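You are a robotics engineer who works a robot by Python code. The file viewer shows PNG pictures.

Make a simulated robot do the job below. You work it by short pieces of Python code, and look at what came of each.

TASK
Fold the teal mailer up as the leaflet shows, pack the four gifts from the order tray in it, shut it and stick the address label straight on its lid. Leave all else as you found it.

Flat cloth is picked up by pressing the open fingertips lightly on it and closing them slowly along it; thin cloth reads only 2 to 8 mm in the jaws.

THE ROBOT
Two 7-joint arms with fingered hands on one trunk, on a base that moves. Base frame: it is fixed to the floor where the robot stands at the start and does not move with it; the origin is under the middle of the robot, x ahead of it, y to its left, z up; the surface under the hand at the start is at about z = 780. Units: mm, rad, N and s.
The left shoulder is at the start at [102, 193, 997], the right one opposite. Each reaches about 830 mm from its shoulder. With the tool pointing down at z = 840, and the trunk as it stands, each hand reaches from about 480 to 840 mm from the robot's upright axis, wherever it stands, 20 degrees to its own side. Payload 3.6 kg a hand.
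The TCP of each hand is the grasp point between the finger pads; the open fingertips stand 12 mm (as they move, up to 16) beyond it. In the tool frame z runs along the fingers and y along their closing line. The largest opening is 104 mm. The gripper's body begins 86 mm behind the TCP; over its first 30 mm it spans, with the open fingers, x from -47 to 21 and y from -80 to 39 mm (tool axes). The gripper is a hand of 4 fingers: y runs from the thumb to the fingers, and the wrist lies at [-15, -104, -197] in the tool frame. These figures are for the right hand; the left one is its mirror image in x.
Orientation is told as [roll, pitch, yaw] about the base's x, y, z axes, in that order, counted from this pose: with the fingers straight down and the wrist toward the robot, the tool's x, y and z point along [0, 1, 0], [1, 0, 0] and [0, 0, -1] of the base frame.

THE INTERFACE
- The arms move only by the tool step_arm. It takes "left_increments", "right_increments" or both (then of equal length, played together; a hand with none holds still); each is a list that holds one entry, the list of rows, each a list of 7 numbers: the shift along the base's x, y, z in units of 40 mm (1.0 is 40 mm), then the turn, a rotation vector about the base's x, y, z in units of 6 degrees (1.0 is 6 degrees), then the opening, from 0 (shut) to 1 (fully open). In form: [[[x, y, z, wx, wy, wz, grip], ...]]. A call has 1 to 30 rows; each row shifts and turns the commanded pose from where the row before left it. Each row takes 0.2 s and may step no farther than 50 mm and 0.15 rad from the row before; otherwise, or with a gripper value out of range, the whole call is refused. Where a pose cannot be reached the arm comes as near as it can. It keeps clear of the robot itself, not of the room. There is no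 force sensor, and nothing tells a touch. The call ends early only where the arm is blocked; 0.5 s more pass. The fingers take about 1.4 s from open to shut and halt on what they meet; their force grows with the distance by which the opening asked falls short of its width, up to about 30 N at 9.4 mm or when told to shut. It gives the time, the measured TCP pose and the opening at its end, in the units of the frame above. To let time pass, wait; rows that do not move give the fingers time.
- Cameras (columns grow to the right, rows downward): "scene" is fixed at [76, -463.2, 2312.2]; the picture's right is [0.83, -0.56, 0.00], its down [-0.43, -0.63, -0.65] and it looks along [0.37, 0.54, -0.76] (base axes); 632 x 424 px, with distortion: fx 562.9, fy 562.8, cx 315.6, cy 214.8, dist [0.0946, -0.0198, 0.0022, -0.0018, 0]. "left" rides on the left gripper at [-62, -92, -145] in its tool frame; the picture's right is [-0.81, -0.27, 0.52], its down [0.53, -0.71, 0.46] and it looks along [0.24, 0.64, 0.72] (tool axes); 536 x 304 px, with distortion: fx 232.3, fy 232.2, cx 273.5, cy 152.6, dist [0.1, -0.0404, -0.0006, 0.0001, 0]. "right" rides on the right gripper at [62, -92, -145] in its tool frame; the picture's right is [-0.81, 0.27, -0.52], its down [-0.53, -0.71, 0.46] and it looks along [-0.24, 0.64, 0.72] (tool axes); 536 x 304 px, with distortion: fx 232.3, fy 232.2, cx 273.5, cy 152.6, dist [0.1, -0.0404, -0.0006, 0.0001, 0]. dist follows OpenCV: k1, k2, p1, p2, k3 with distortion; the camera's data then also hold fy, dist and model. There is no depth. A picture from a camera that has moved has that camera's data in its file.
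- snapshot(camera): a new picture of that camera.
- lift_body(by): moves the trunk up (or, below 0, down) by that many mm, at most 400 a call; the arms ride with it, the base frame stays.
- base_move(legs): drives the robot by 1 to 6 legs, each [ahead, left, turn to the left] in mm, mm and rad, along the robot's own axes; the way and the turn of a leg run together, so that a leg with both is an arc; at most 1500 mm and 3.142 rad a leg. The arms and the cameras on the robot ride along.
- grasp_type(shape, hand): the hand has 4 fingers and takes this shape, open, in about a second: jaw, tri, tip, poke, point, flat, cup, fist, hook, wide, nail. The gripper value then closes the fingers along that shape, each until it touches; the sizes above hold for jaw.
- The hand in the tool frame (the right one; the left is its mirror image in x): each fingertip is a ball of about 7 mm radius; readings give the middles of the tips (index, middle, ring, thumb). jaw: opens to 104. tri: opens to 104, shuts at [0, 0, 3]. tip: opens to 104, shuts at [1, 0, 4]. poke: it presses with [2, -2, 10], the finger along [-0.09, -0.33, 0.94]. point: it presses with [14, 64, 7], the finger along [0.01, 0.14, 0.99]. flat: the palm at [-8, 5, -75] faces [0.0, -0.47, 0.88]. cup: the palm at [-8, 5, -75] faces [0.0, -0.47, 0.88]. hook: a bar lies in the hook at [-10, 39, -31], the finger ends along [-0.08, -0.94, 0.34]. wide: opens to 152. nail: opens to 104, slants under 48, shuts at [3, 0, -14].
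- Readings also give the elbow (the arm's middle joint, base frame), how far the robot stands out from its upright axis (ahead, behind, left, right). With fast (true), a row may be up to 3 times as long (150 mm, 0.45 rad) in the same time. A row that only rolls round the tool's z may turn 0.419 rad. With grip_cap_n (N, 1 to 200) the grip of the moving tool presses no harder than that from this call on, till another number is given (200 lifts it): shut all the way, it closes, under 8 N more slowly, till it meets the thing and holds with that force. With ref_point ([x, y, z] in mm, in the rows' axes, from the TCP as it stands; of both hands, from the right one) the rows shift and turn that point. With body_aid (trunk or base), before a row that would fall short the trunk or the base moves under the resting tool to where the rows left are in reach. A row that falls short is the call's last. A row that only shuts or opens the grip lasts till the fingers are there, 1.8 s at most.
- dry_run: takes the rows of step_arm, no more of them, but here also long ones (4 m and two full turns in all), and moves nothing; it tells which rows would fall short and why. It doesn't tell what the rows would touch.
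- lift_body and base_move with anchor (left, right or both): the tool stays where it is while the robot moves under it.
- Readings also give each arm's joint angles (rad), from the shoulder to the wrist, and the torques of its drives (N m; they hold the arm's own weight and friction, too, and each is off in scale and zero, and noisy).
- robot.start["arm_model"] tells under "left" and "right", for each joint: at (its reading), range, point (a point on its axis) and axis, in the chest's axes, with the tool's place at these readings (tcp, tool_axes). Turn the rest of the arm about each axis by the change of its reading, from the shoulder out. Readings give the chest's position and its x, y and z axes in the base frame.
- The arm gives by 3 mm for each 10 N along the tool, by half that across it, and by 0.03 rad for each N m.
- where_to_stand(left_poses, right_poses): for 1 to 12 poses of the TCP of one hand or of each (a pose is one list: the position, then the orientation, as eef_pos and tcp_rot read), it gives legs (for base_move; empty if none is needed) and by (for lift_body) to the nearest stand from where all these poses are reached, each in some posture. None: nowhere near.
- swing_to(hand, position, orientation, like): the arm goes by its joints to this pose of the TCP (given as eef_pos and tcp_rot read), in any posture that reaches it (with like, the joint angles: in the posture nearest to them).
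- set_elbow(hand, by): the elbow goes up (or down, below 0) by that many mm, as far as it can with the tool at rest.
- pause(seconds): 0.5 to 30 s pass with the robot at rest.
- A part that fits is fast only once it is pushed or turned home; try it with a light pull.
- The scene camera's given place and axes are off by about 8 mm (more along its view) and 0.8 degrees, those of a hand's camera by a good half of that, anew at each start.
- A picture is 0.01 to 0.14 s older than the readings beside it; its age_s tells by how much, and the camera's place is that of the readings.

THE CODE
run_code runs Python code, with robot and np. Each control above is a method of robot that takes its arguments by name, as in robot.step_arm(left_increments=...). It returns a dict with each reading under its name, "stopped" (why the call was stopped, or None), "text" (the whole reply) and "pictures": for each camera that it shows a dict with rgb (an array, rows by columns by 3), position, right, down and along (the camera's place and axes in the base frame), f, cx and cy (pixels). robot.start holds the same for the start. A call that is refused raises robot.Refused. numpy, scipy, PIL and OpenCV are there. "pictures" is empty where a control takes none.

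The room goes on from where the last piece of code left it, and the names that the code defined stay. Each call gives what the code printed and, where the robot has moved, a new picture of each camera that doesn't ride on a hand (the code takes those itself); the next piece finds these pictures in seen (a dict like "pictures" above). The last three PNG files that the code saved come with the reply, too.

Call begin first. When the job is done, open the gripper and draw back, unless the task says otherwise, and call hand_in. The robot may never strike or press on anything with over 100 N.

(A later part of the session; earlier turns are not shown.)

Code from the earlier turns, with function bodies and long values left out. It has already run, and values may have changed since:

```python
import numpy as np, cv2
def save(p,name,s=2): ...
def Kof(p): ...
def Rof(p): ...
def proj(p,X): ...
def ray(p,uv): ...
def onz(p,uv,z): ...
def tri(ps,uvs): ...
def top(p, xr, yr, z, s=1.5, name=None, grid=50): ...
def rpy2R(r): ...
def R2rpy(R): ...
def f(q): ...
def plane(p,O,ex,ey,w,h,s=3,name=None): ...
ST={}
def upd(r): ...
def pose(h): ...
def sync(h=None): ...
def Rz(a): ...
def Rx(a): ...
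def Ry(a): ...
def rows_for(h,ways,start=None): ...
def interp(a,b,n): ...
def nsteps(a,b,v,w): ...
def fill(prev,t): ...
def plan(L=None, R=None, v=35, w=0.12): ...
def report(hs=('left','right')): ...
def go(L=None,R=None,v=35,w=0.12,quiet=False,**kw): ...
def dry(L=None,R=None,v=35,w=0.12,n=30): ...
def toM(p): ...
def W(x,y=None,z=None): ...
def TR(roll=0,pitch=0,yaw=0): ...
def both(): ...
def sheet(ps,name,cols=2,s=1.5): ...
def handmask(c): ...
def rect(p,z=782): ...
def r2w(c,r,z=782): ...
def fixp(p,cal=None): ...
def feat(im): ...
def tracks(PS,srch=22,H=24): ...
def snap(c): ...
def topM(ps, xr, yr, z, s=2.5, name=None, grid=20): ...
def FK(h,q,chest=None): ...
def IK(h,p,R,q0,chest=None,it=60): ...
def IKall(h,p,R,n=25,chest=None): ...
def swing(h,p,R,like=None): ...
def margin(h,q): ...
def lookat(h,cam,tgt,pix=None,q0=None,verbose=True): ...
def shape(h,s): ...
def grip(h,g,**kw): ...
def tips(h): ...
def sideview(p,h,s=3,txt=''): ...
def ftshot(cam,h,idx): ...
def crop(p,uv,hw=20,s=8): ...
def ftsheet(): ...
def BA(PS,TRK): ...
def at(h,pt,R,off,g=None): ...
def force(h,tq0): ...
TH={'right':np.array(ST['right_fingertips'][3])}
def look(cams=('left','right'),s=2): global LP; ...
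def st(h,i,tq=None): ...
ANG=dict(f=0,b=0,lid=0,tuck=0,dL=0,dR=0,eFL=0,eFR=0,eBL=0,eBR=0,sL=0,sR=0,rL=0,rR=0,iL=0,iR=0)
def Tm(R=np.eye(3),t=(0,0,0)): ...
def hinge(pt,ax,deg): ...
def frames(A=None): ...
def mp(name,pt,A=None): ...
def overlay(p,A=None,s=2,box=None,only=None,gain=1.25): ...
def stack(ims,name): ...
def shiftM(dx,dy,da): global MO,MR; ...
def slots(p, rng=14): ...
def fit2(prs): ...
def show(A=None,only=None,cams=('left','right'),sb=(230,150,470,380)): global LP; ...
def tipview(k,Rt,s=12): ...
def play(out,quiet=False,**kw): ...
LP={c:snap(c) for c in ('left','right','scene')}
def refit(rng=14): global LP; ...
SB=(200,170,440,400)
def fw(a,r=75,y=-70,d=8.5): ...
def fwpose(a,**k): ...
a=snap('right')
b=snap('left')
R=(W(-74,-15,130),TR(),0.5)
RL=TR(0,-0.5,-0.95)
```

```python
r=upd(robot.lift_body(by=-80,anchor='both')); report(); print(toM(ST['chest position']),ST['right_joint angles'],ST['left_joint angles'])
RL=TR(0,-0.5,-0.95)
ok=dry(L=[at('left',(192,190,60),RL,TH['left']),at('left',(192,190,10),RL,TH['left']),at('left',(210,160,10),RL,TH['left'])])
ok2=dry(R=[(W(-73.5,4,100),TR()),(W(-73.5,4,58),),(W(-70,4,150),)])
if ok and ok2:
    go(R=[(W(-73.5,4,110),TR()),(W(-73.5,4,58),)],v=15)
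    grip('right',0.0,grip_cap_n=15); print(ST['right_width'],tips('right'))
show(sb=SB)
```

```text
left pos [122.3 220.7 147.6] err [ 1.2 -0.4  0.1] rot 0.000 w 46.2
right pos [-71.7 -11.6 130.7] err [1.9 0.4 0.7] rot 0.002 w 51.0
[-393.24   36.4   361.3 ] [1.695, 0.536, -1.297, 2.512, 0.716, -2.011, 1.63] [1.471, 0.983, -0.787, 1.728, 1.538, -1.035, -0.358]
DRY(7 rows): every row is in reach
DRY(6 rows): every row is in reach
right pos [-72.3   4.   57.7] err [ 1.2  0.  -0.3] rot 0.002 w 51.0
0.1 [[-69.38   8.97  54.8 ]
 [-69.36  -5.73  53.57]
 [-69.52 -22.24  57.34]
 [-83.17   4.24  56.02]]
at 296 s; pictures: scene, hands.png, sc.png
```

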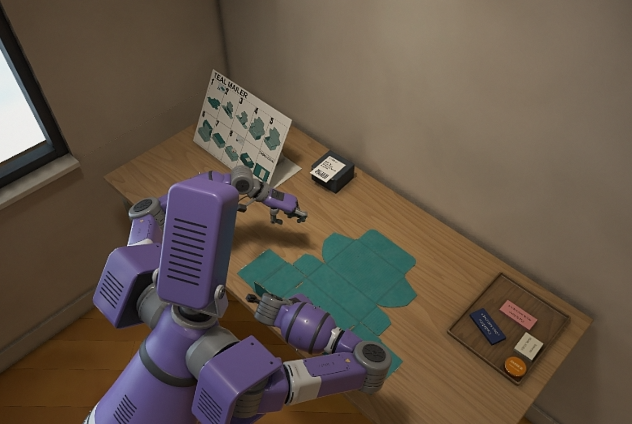

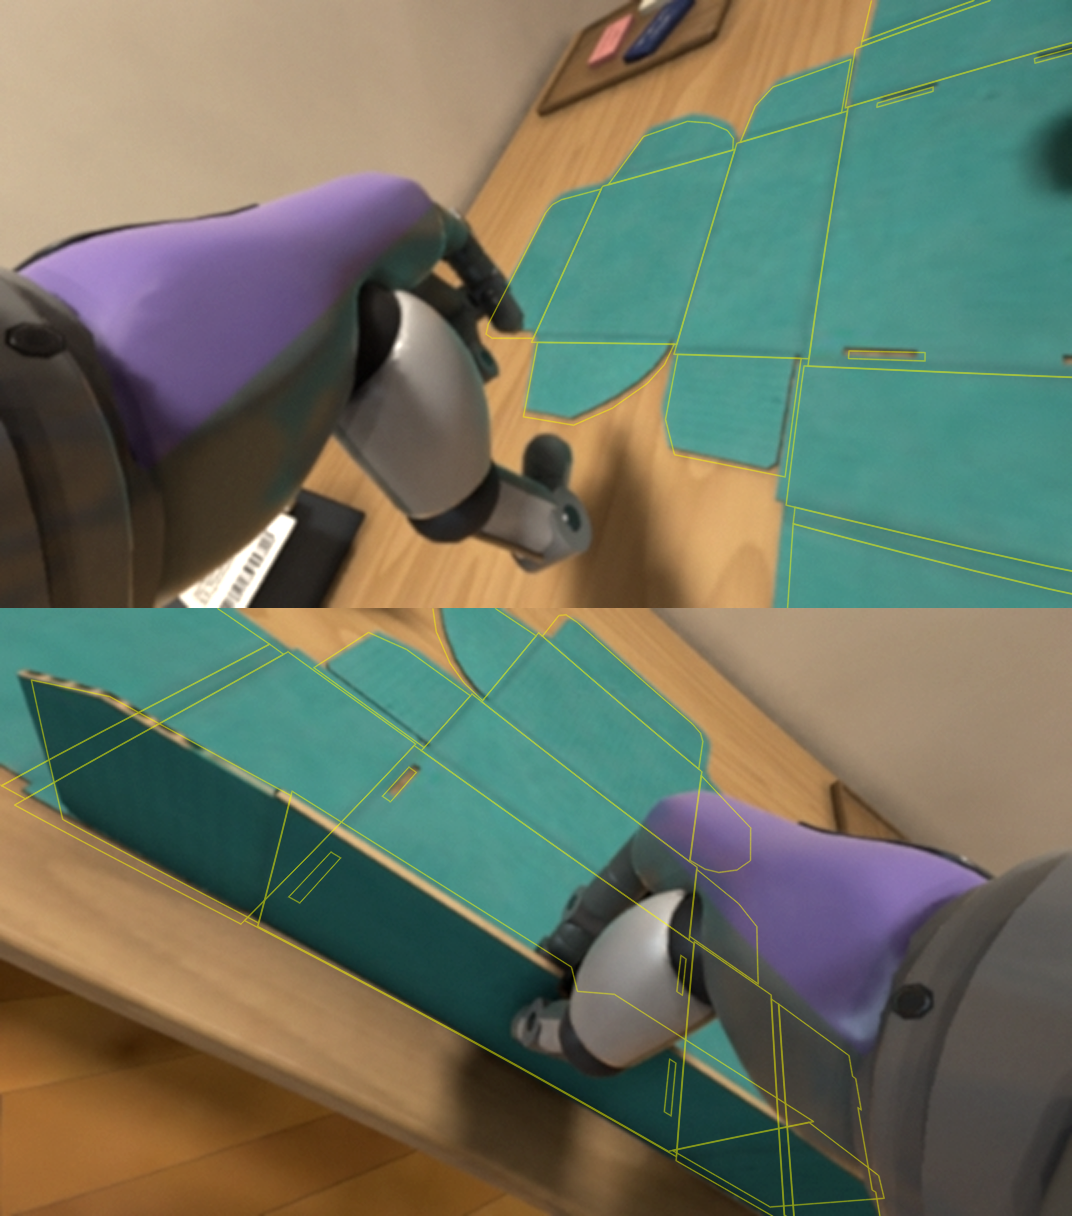

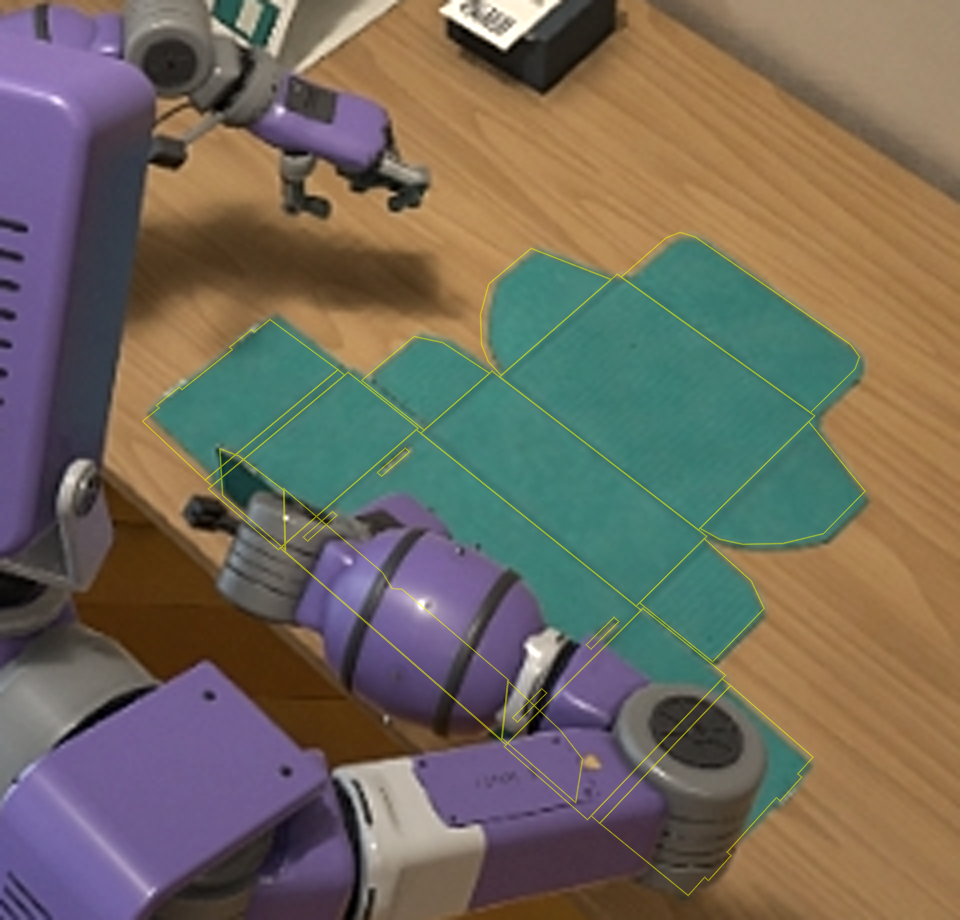

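```python
go(L=at('left',(170,225,40),RL,TH['left']))
go(R=(W(-70,4,138),),v=6); print(ST['right_width'],tips('right'))
go(L=at('left',(180,215,11),RL,TH['left']),v=10); print(tips('left'))
show(sb=SB,only=[])
```

```text
left pos [191.4 197.4  40.8] err [ 0.2 -0.8 -0.3] rot 0.003 w 46.1
right pos [-67.5   5.3 138.4] err [2.5 1.3 0.4] rot 0.003 w 0.1
0.1 [[-63.14  11.54 134.8 ]
 [-64.41  -5.67 135.37]
 [-65.27 -21.88 138.74]
 [-76.63   5.71 136.02]]
left pos [201.5 188.6  13.6] err [0.4 0.4 1.5] rot 0.003 w 46.2
[[212.42 172.43  40.  ]
 [193.84 214.69  53.12]
 [202.77 229.51  58.53]
 [180.3  215.36  12.56]]
at 302 s; pictures: scene, hands.png, sc.png
```

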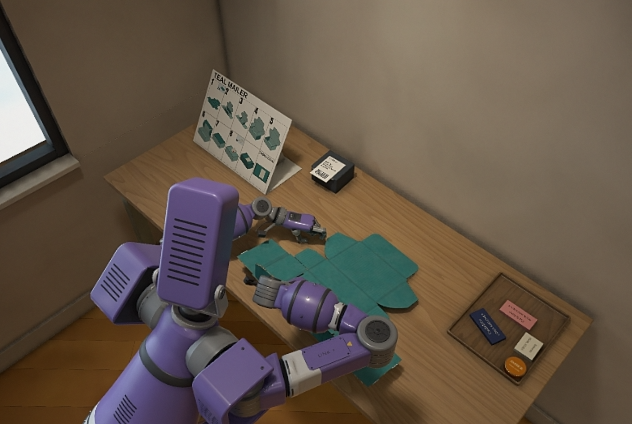

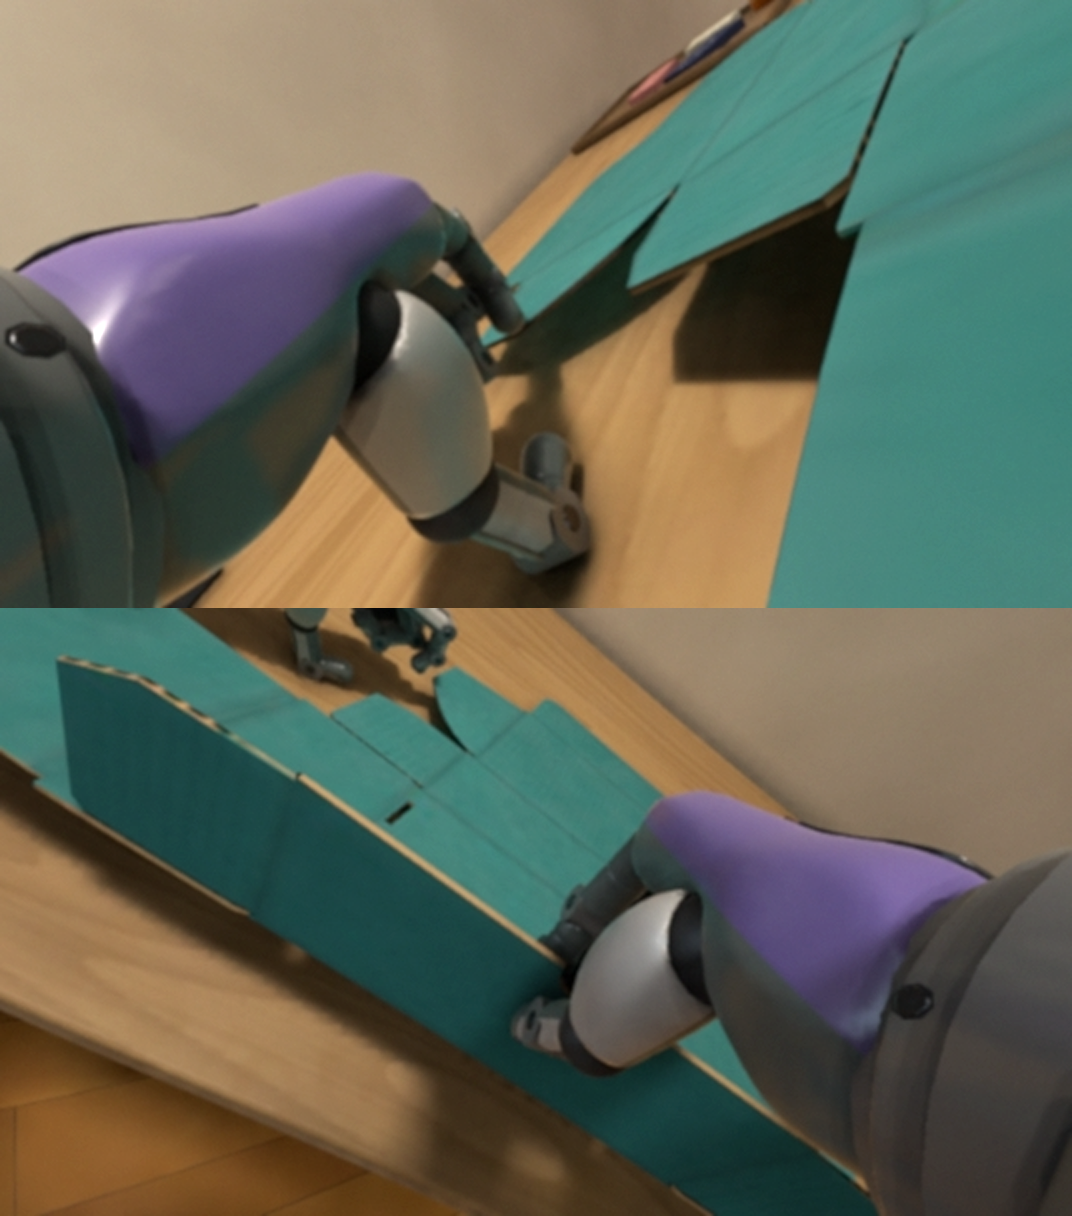

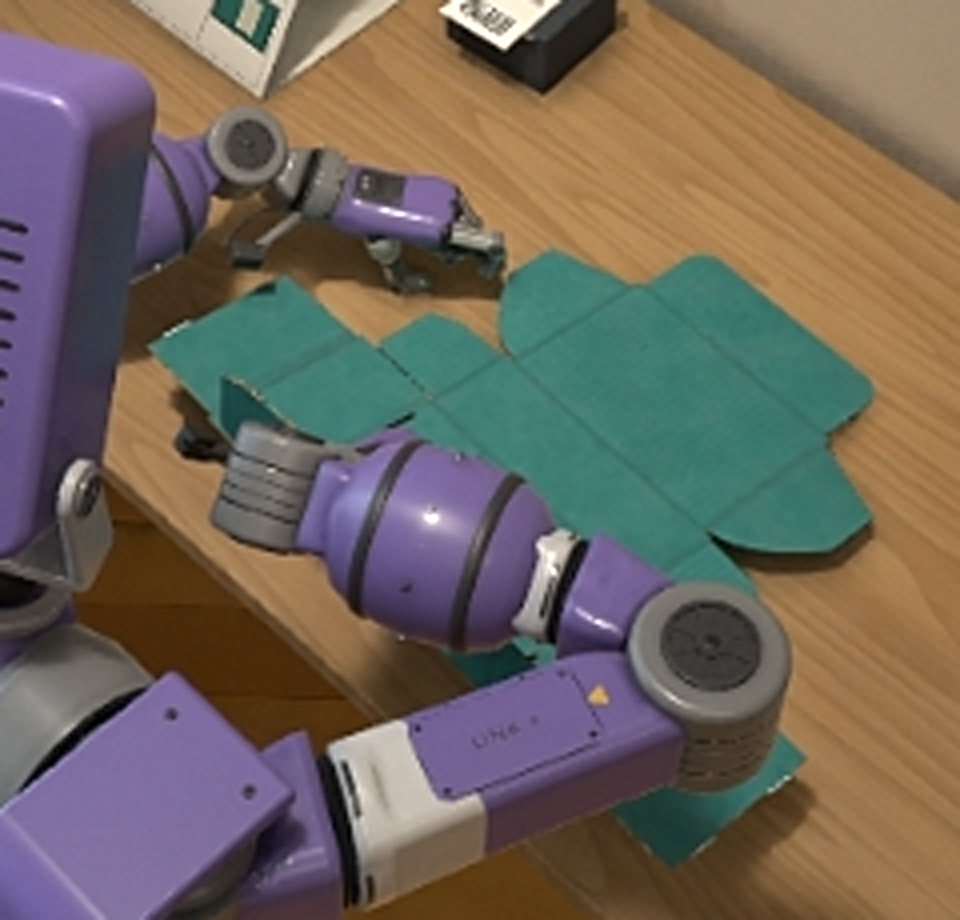

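```python
def px(c,u,v,sb=None):
    sb=sb or SB
    if c=='scene': return np.array([(u+.5)/4-.5+sb[0],(v+.5)/4-.5+sb[1]])
    if v>=608: v-=608
    return np.array([(u+.5)/2-.5,(v+.5)/2-.5])
def T3(**k):
    X,e=tri([LP[{'l':'left','r':'right','s':'scene'}[c]] for c in k],[px({'l':'left','r':'right','s':'scene'}[c],*k[c]) for c in k]); print(toM(X),np.array(e)); return toM(X)
T3(l=(628,288),r=(376,694),s=(436,314));T3(r=(436,678),s=(512,280));T3(l=(484,345),r=(452,668),s=(552,250));T3(l=(680,186),r=(472,750),s=(514,358));T3(l=(838,234),r=(302,699),s=(366,340));
```

```text
[150.41 171.74  39.37] [1.18 2.71 2.4 ]
[227.77 155.55  29.81] [2.27 2.27]
[275.71 154.61  19.83] [4.34 3.54 3.81]
[163.51  94.95  37.76] [2.96 3.52 1.74]
[ 88.   191.02  49.61] [0.55 3.47 3.39]
at 302 s; pictures: none, as the robot has not moved
```

```python
RL=TR(0,-0.57,-0.95)
go(R=(W(-70,4,132),),v=6,quiet=True)
L=[at('left',(200,190,15),RL,TH['left']),at('left',(230,144,15),RL,TH['left'])]
if dry(L=L): go(L=L,v=6); print(tips('left'))
show(sb=SB,only=[])
```

```text
DRY(3 rows): every row is in reach
left pos [252.4 117.8  19.5] err [1.4 0.5 1. ] rot 0.003 w 46.8
[[262.08 103.18  47.23]
 [243.14 146.16  57.1 ]
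 [251.9  161.24  62.04]
 [231.4  144.54  16.  ]]
at 306 s; pictures: scene, hands.png, sc.png
```

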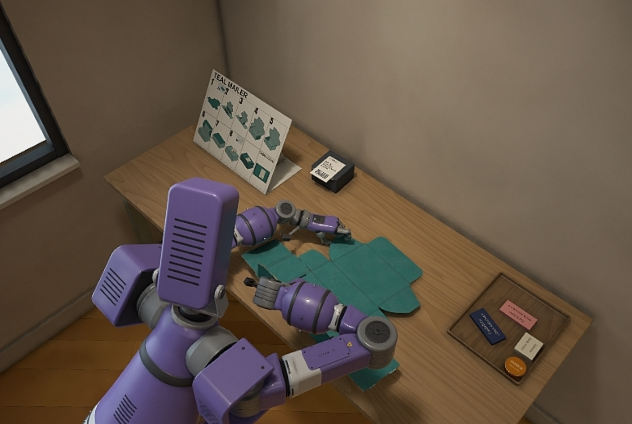

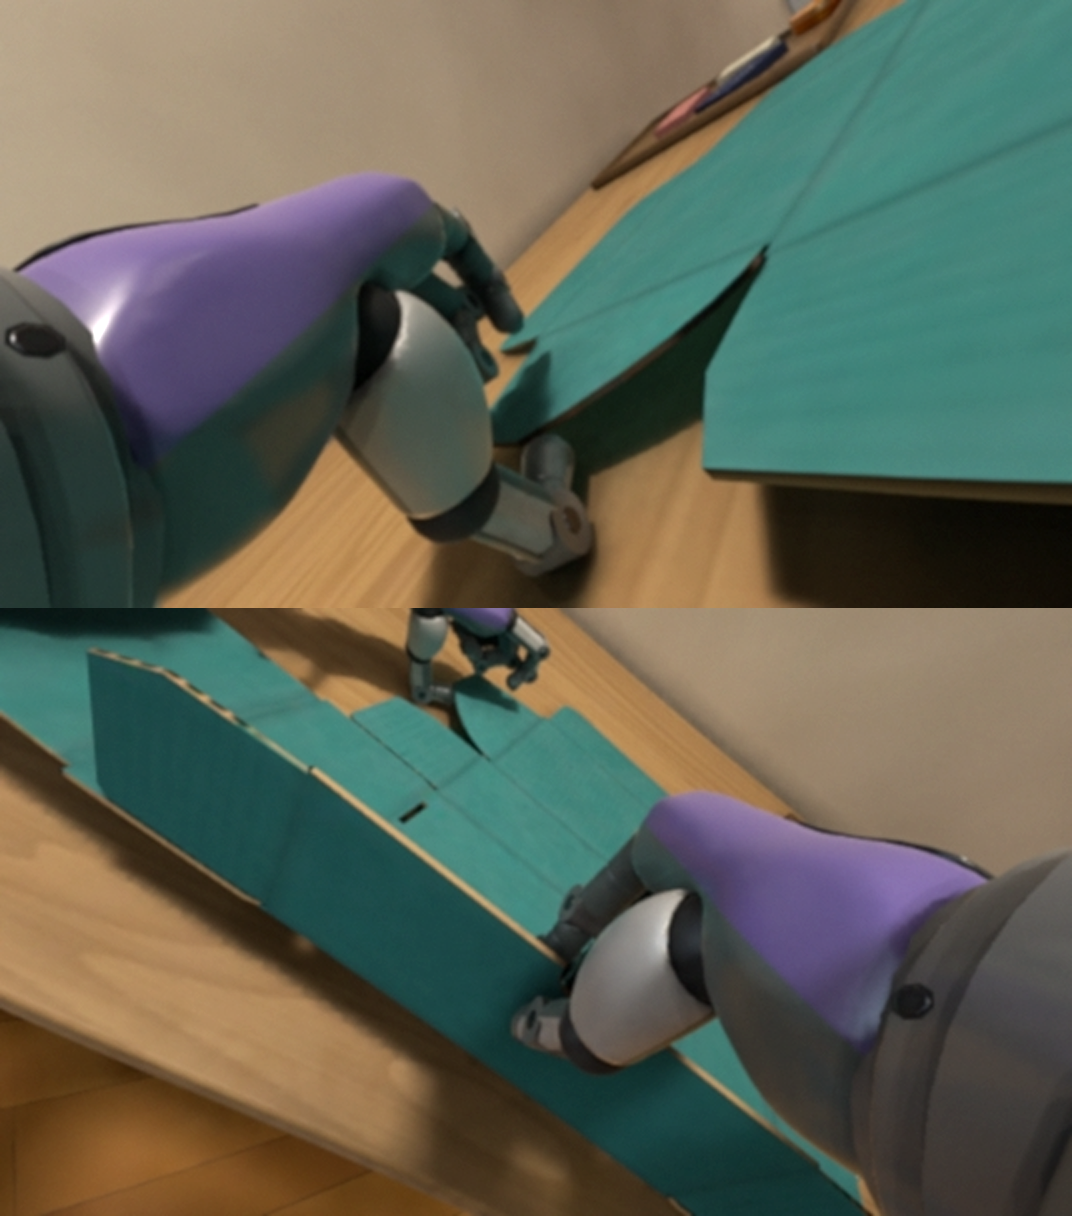

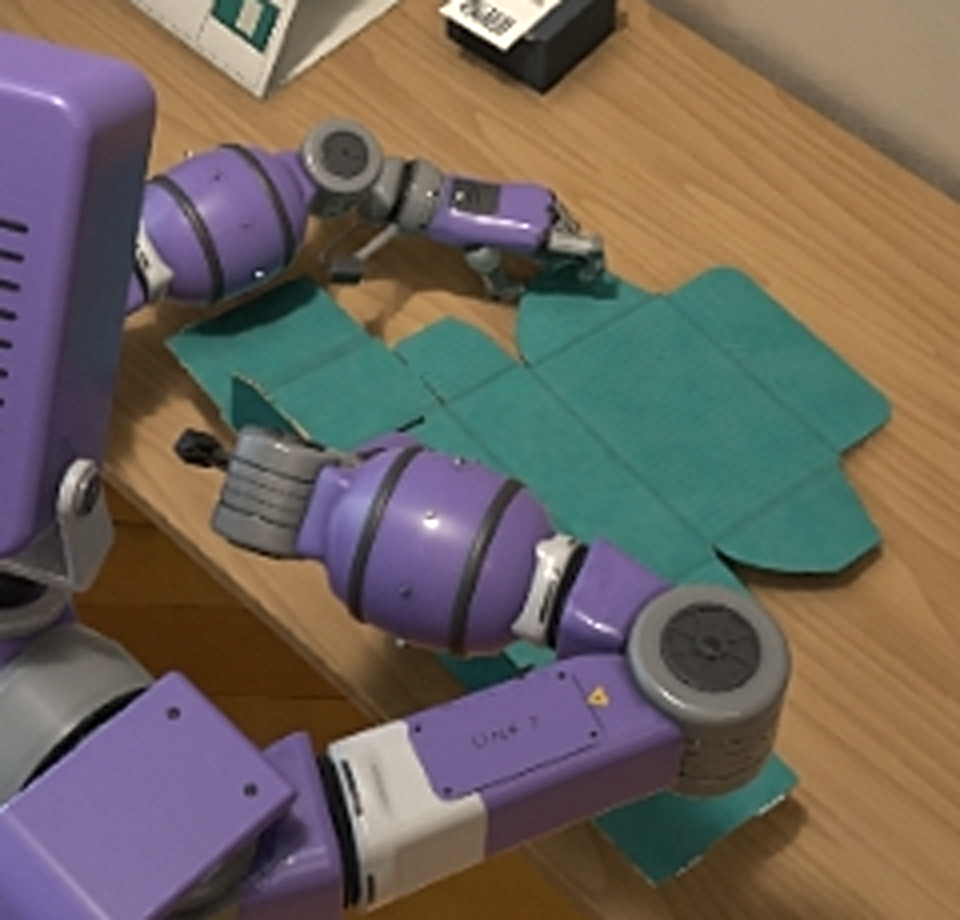

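```python
T3(l=(706,468),r=(394,697),s=(450,318));T3(l=(768,246),r=(484,754),s=(526,364)); T3(l=(506,442),r=(455,683))
go(R=(W(-70,4,142),),v=4,quiet=True)
go(R=(None,TR(0,0,0.10)),w=0.015)
show(sb=SB,only=[])
```

```text
[158.32 161.98  35.04] [0.87 2.07 1.46]
[167.56  85.41  34.18] [1.2  2.04 1.77]
[244.53 144.48  23.02] [1.48 1.48]
right pos [-68.9   5.2 141.8] err [ 1.1  1.2 -0.2] rot 0.002 w 0.0
at 309 s; pictures: scene, hands.png, sc.png
```

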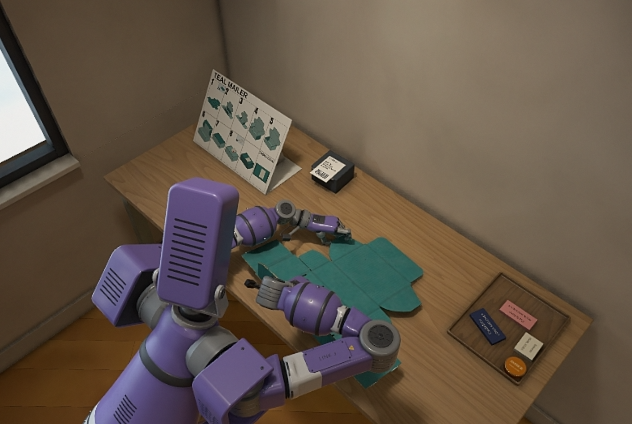

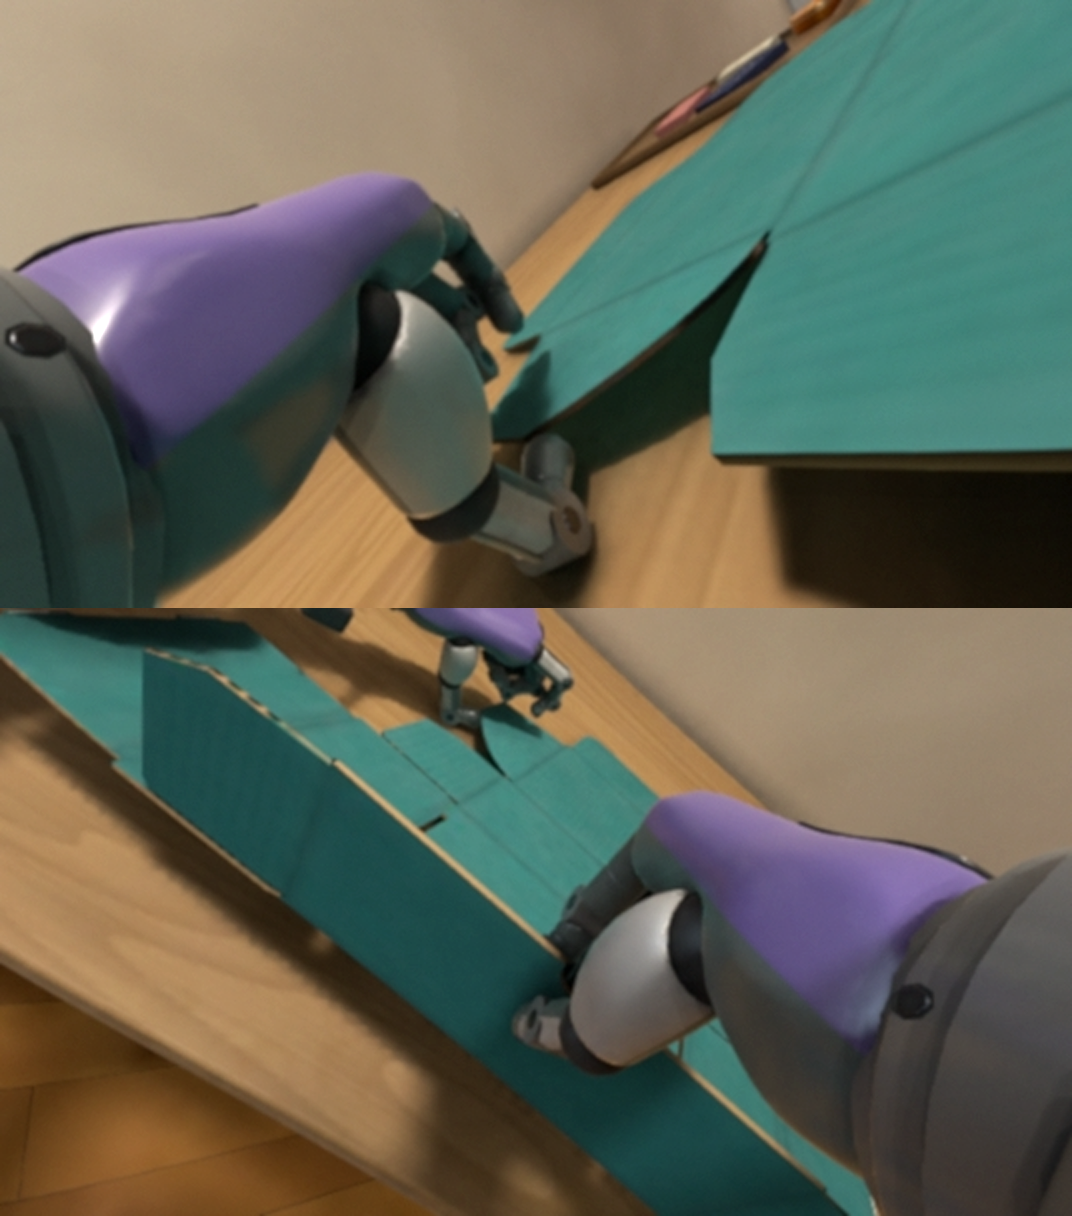

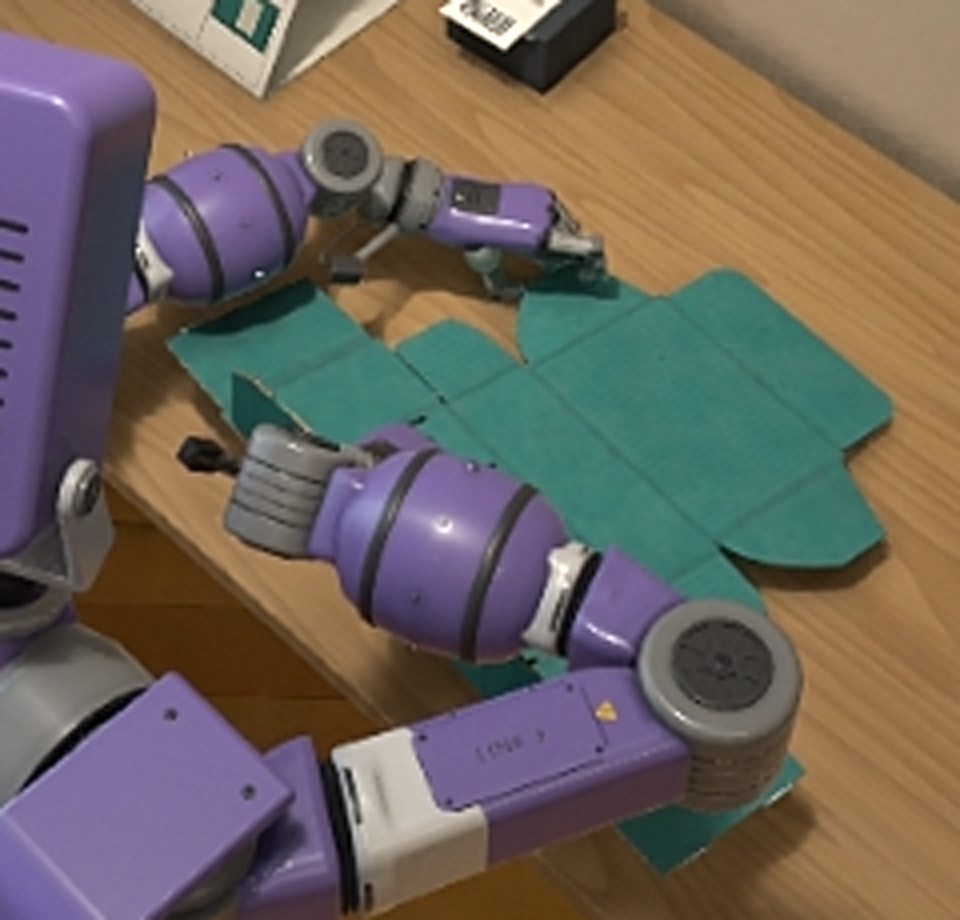

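```python
go(R=(W(-66,4,168),TR(0,0,0.05)),v=4,quiet=True)
go(L=at('left',(243,130,15),RL,TH['left']),v=4); print(tips('left'))
show(sb=SB,only=[])
```

```text
left pos [264.6 104.3  19.2] err [0.6 1.  0.7] rot 0.003 w 46.8
[[274.26  89.65  46.93]
 [255.33 132.63  56.8 ]
 [264.08 147.71  61.74]
 [243.58 131.01  15.7 ]]
at 312 s; pictures: scene, hands.png, sc.png
```

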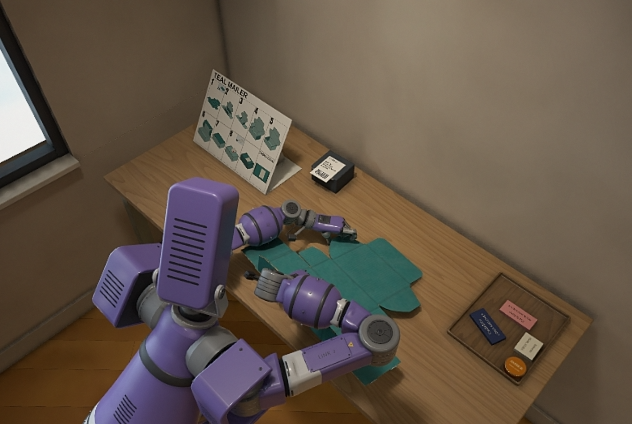

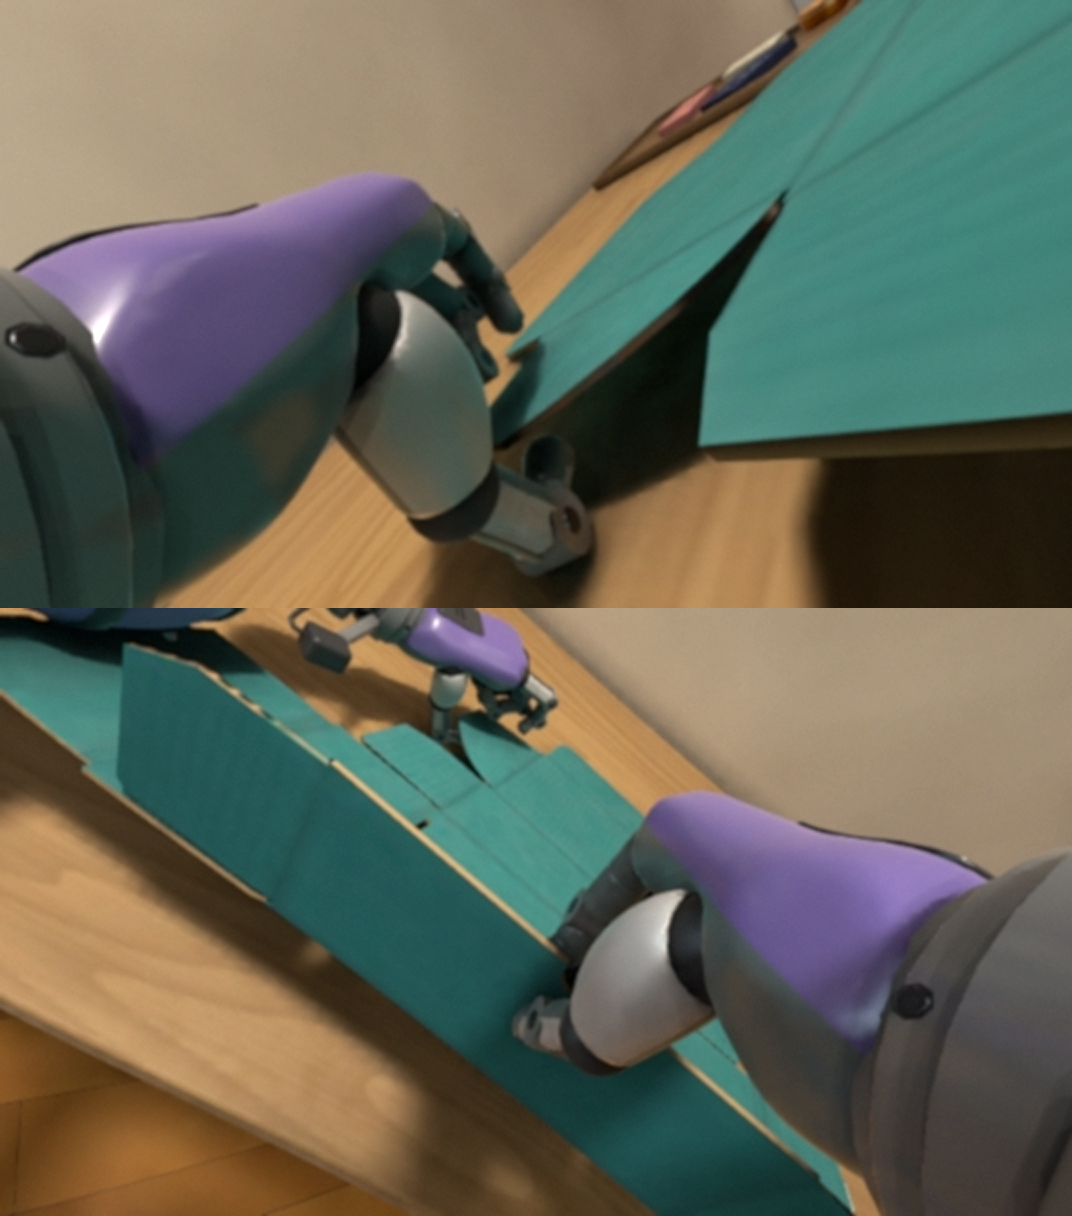

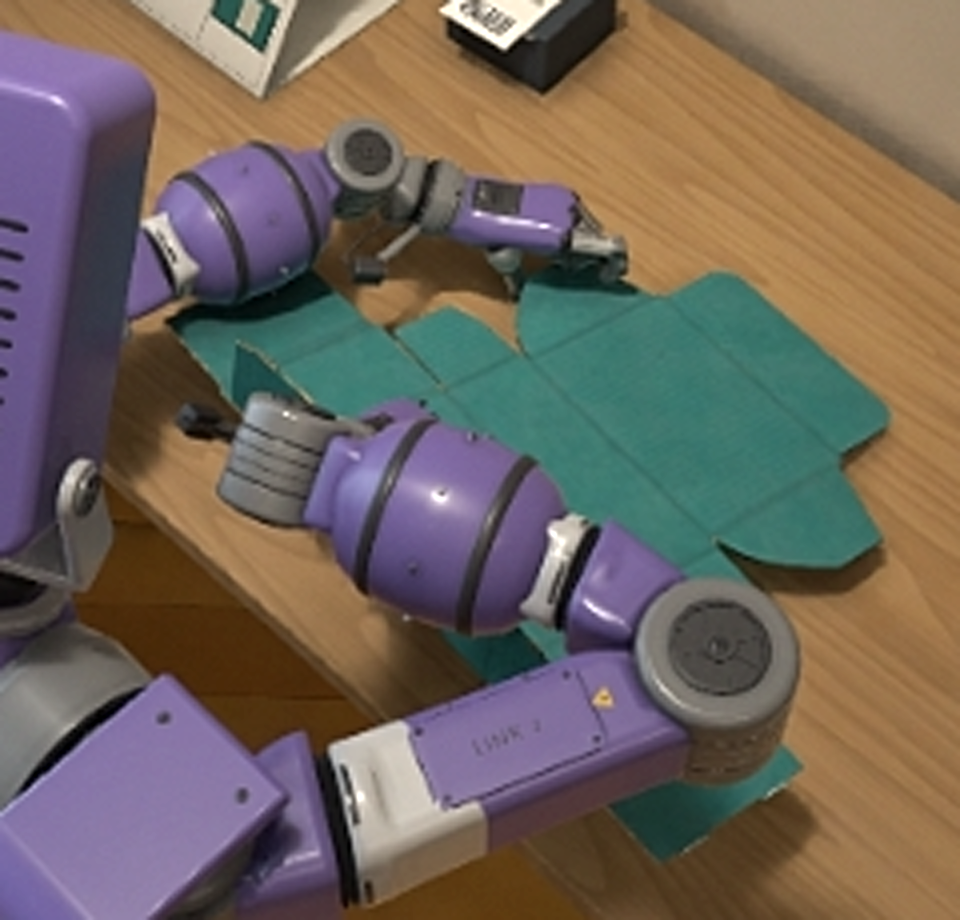

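```python
go(L=at('left',(247,126,15),RL,TH['left']),v=4,quiet=True)
go(R=(W(-74,4,100),TR(0,0,0.0)),v=5,quiet=True)
a=snap('left')
go(R=(W(-77,4,58),TR(0,0,-0.05)),v=5)
show(sb=SB,only=[])
```

```text
right pos [-75.1   6.6  57.5] err [ 1.9  2.6 -0.5] rot 0.004 w 0.0
at 318 s; pictures: scene, hands.png, sc.png
```

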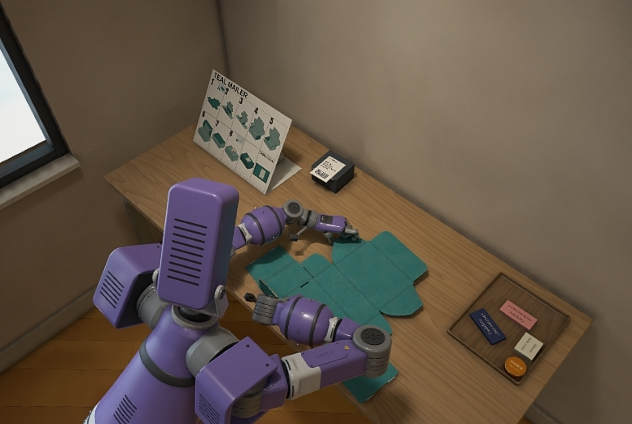

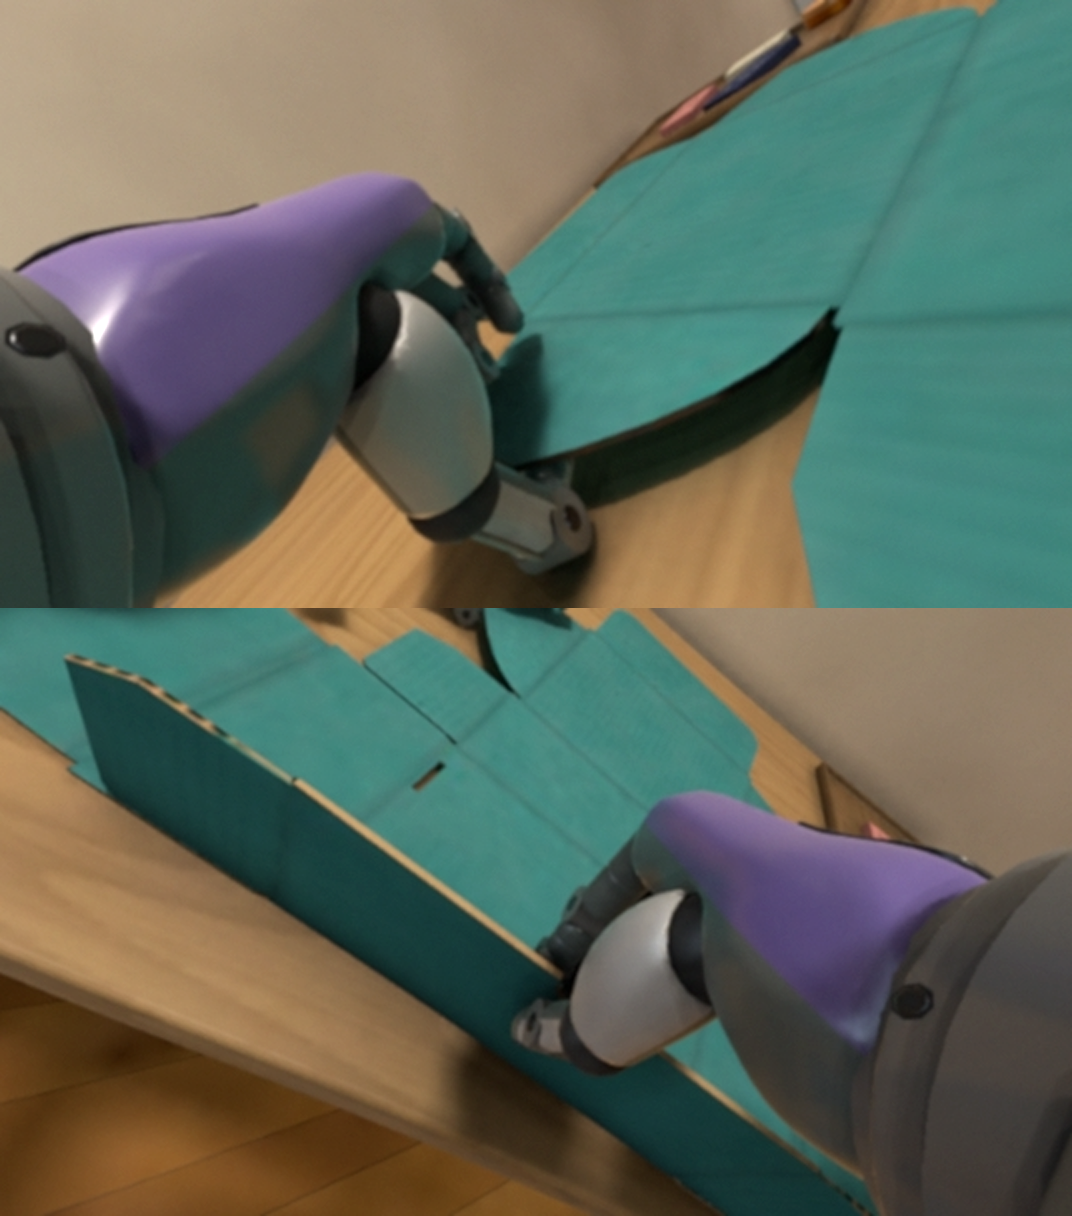

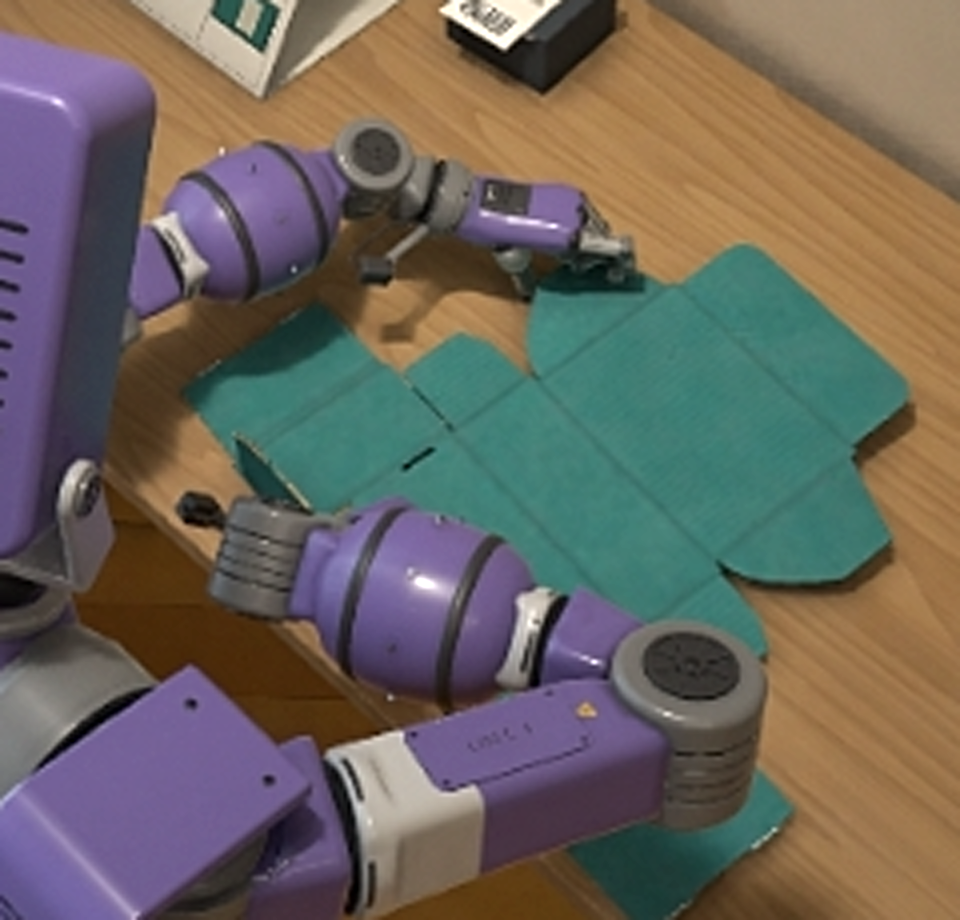

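```python
grip('right',0.25); grip('right',0.5,grip_cap_n=200)
go(R=[(W(-76,0,125),),(W(-20,-110,130),TR(0,0.1,0.6))],v=20)
LP={c:snap(c) for c in ('left','right','scene')}
topM(LP['scene'],(-150,420),(-380,330),784,1.8,'top.png',50)
topM(LP['right'],(-150,300),(-330,330),784,1.8,'top2.png',50);
```

```text
right pos [ -18.7 -107.7  130.7] err [1.3 2.3 0.7] rot 0.007 w 49.6
at 323 s; pictures: scene, top.png, top2.png
```

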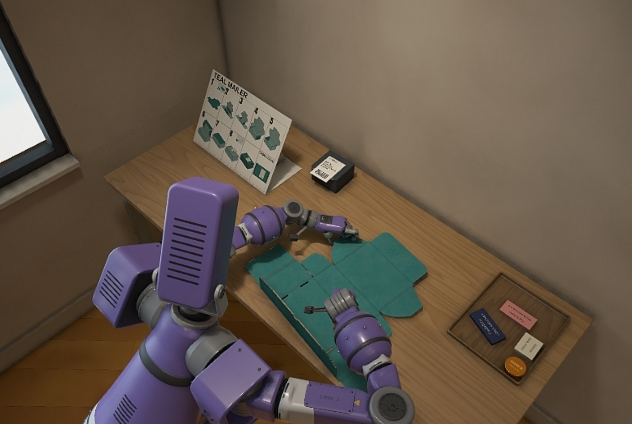

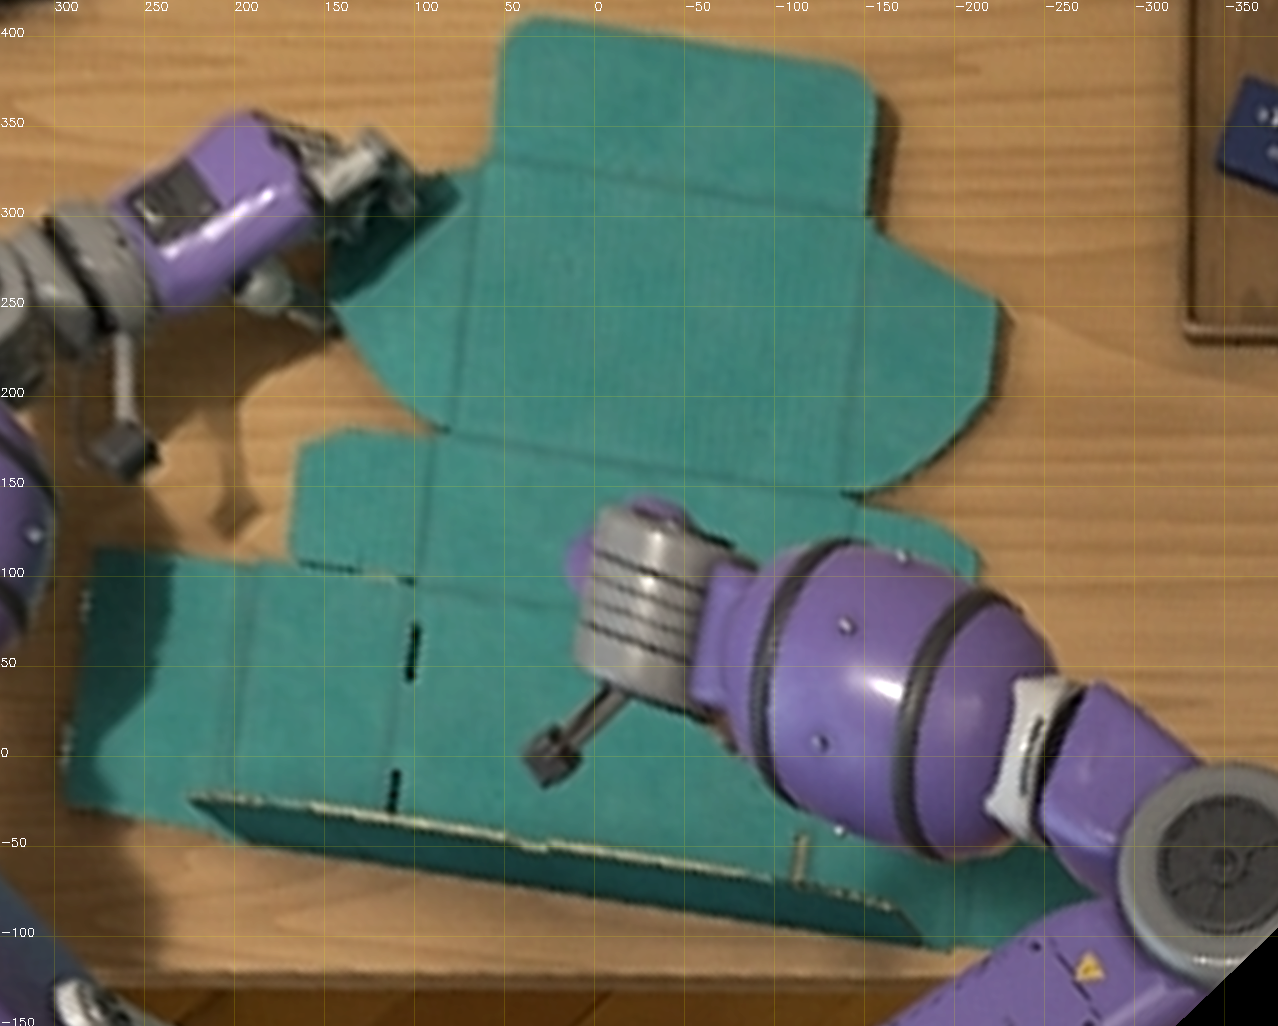

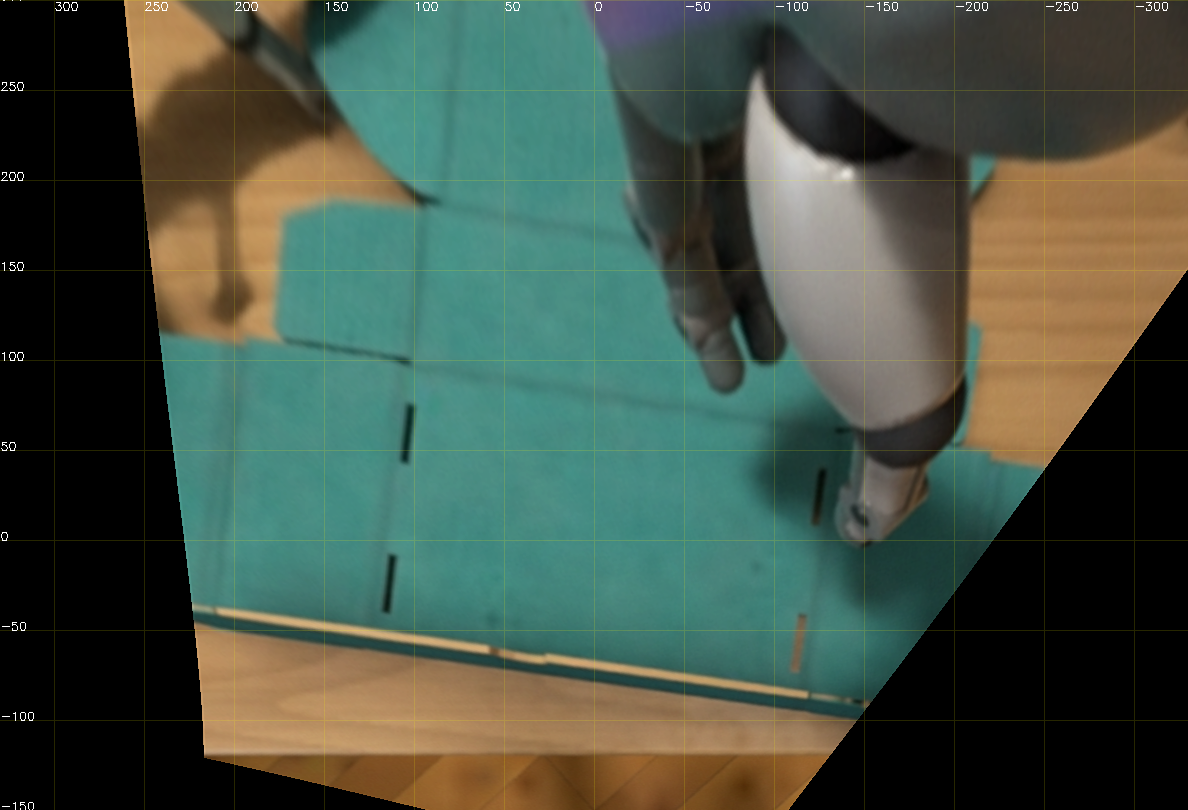

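```python
shiftM(0,-8,-0.14)
grip('right',1.0)
R=[(W(0,30,125),TR(0,0,1.5)),(W(0,30,30),)]
if dry(R=R):
    go(R=R,v=25)
    go(R=(W(0,30,7.5),),v=4); print(tips('right'),ST['right_joint angles'])
refit()
print(tips('left'))
show({'b':5,'dL':5},sb=SB)
```

```text
M: [580.51 277.67 781.  ] 0.07616327628511244
DRY(10 rows): every row is in reach
right pos [ 1.8 31.1 27.6] err [ 1.8  1.1 -2.4] rot 0.003 w 95.4
right pos [ 0.9 33.8 12.8] err [0.9 3.8 5.3] rot 0.018 w 94.6
[[ -0.07  91.01  11.14]
 [ 15.57  92.31  10.67]
 [ 31.32  91.33  14.47]
 [ -3.13 -25.27  10.3 ]] [1.869, 0.67, -1.73, 1.843, 1.45, -0.681, -0.243]
1 slots
[[262.4  130.93  46.86]
 [237.58 170.83  56.65]
 [244.12 186.99  61.61]
 [226.74 167.23  15.77]]
at 339 s; pictures: scene, hands.png, sc.png
```

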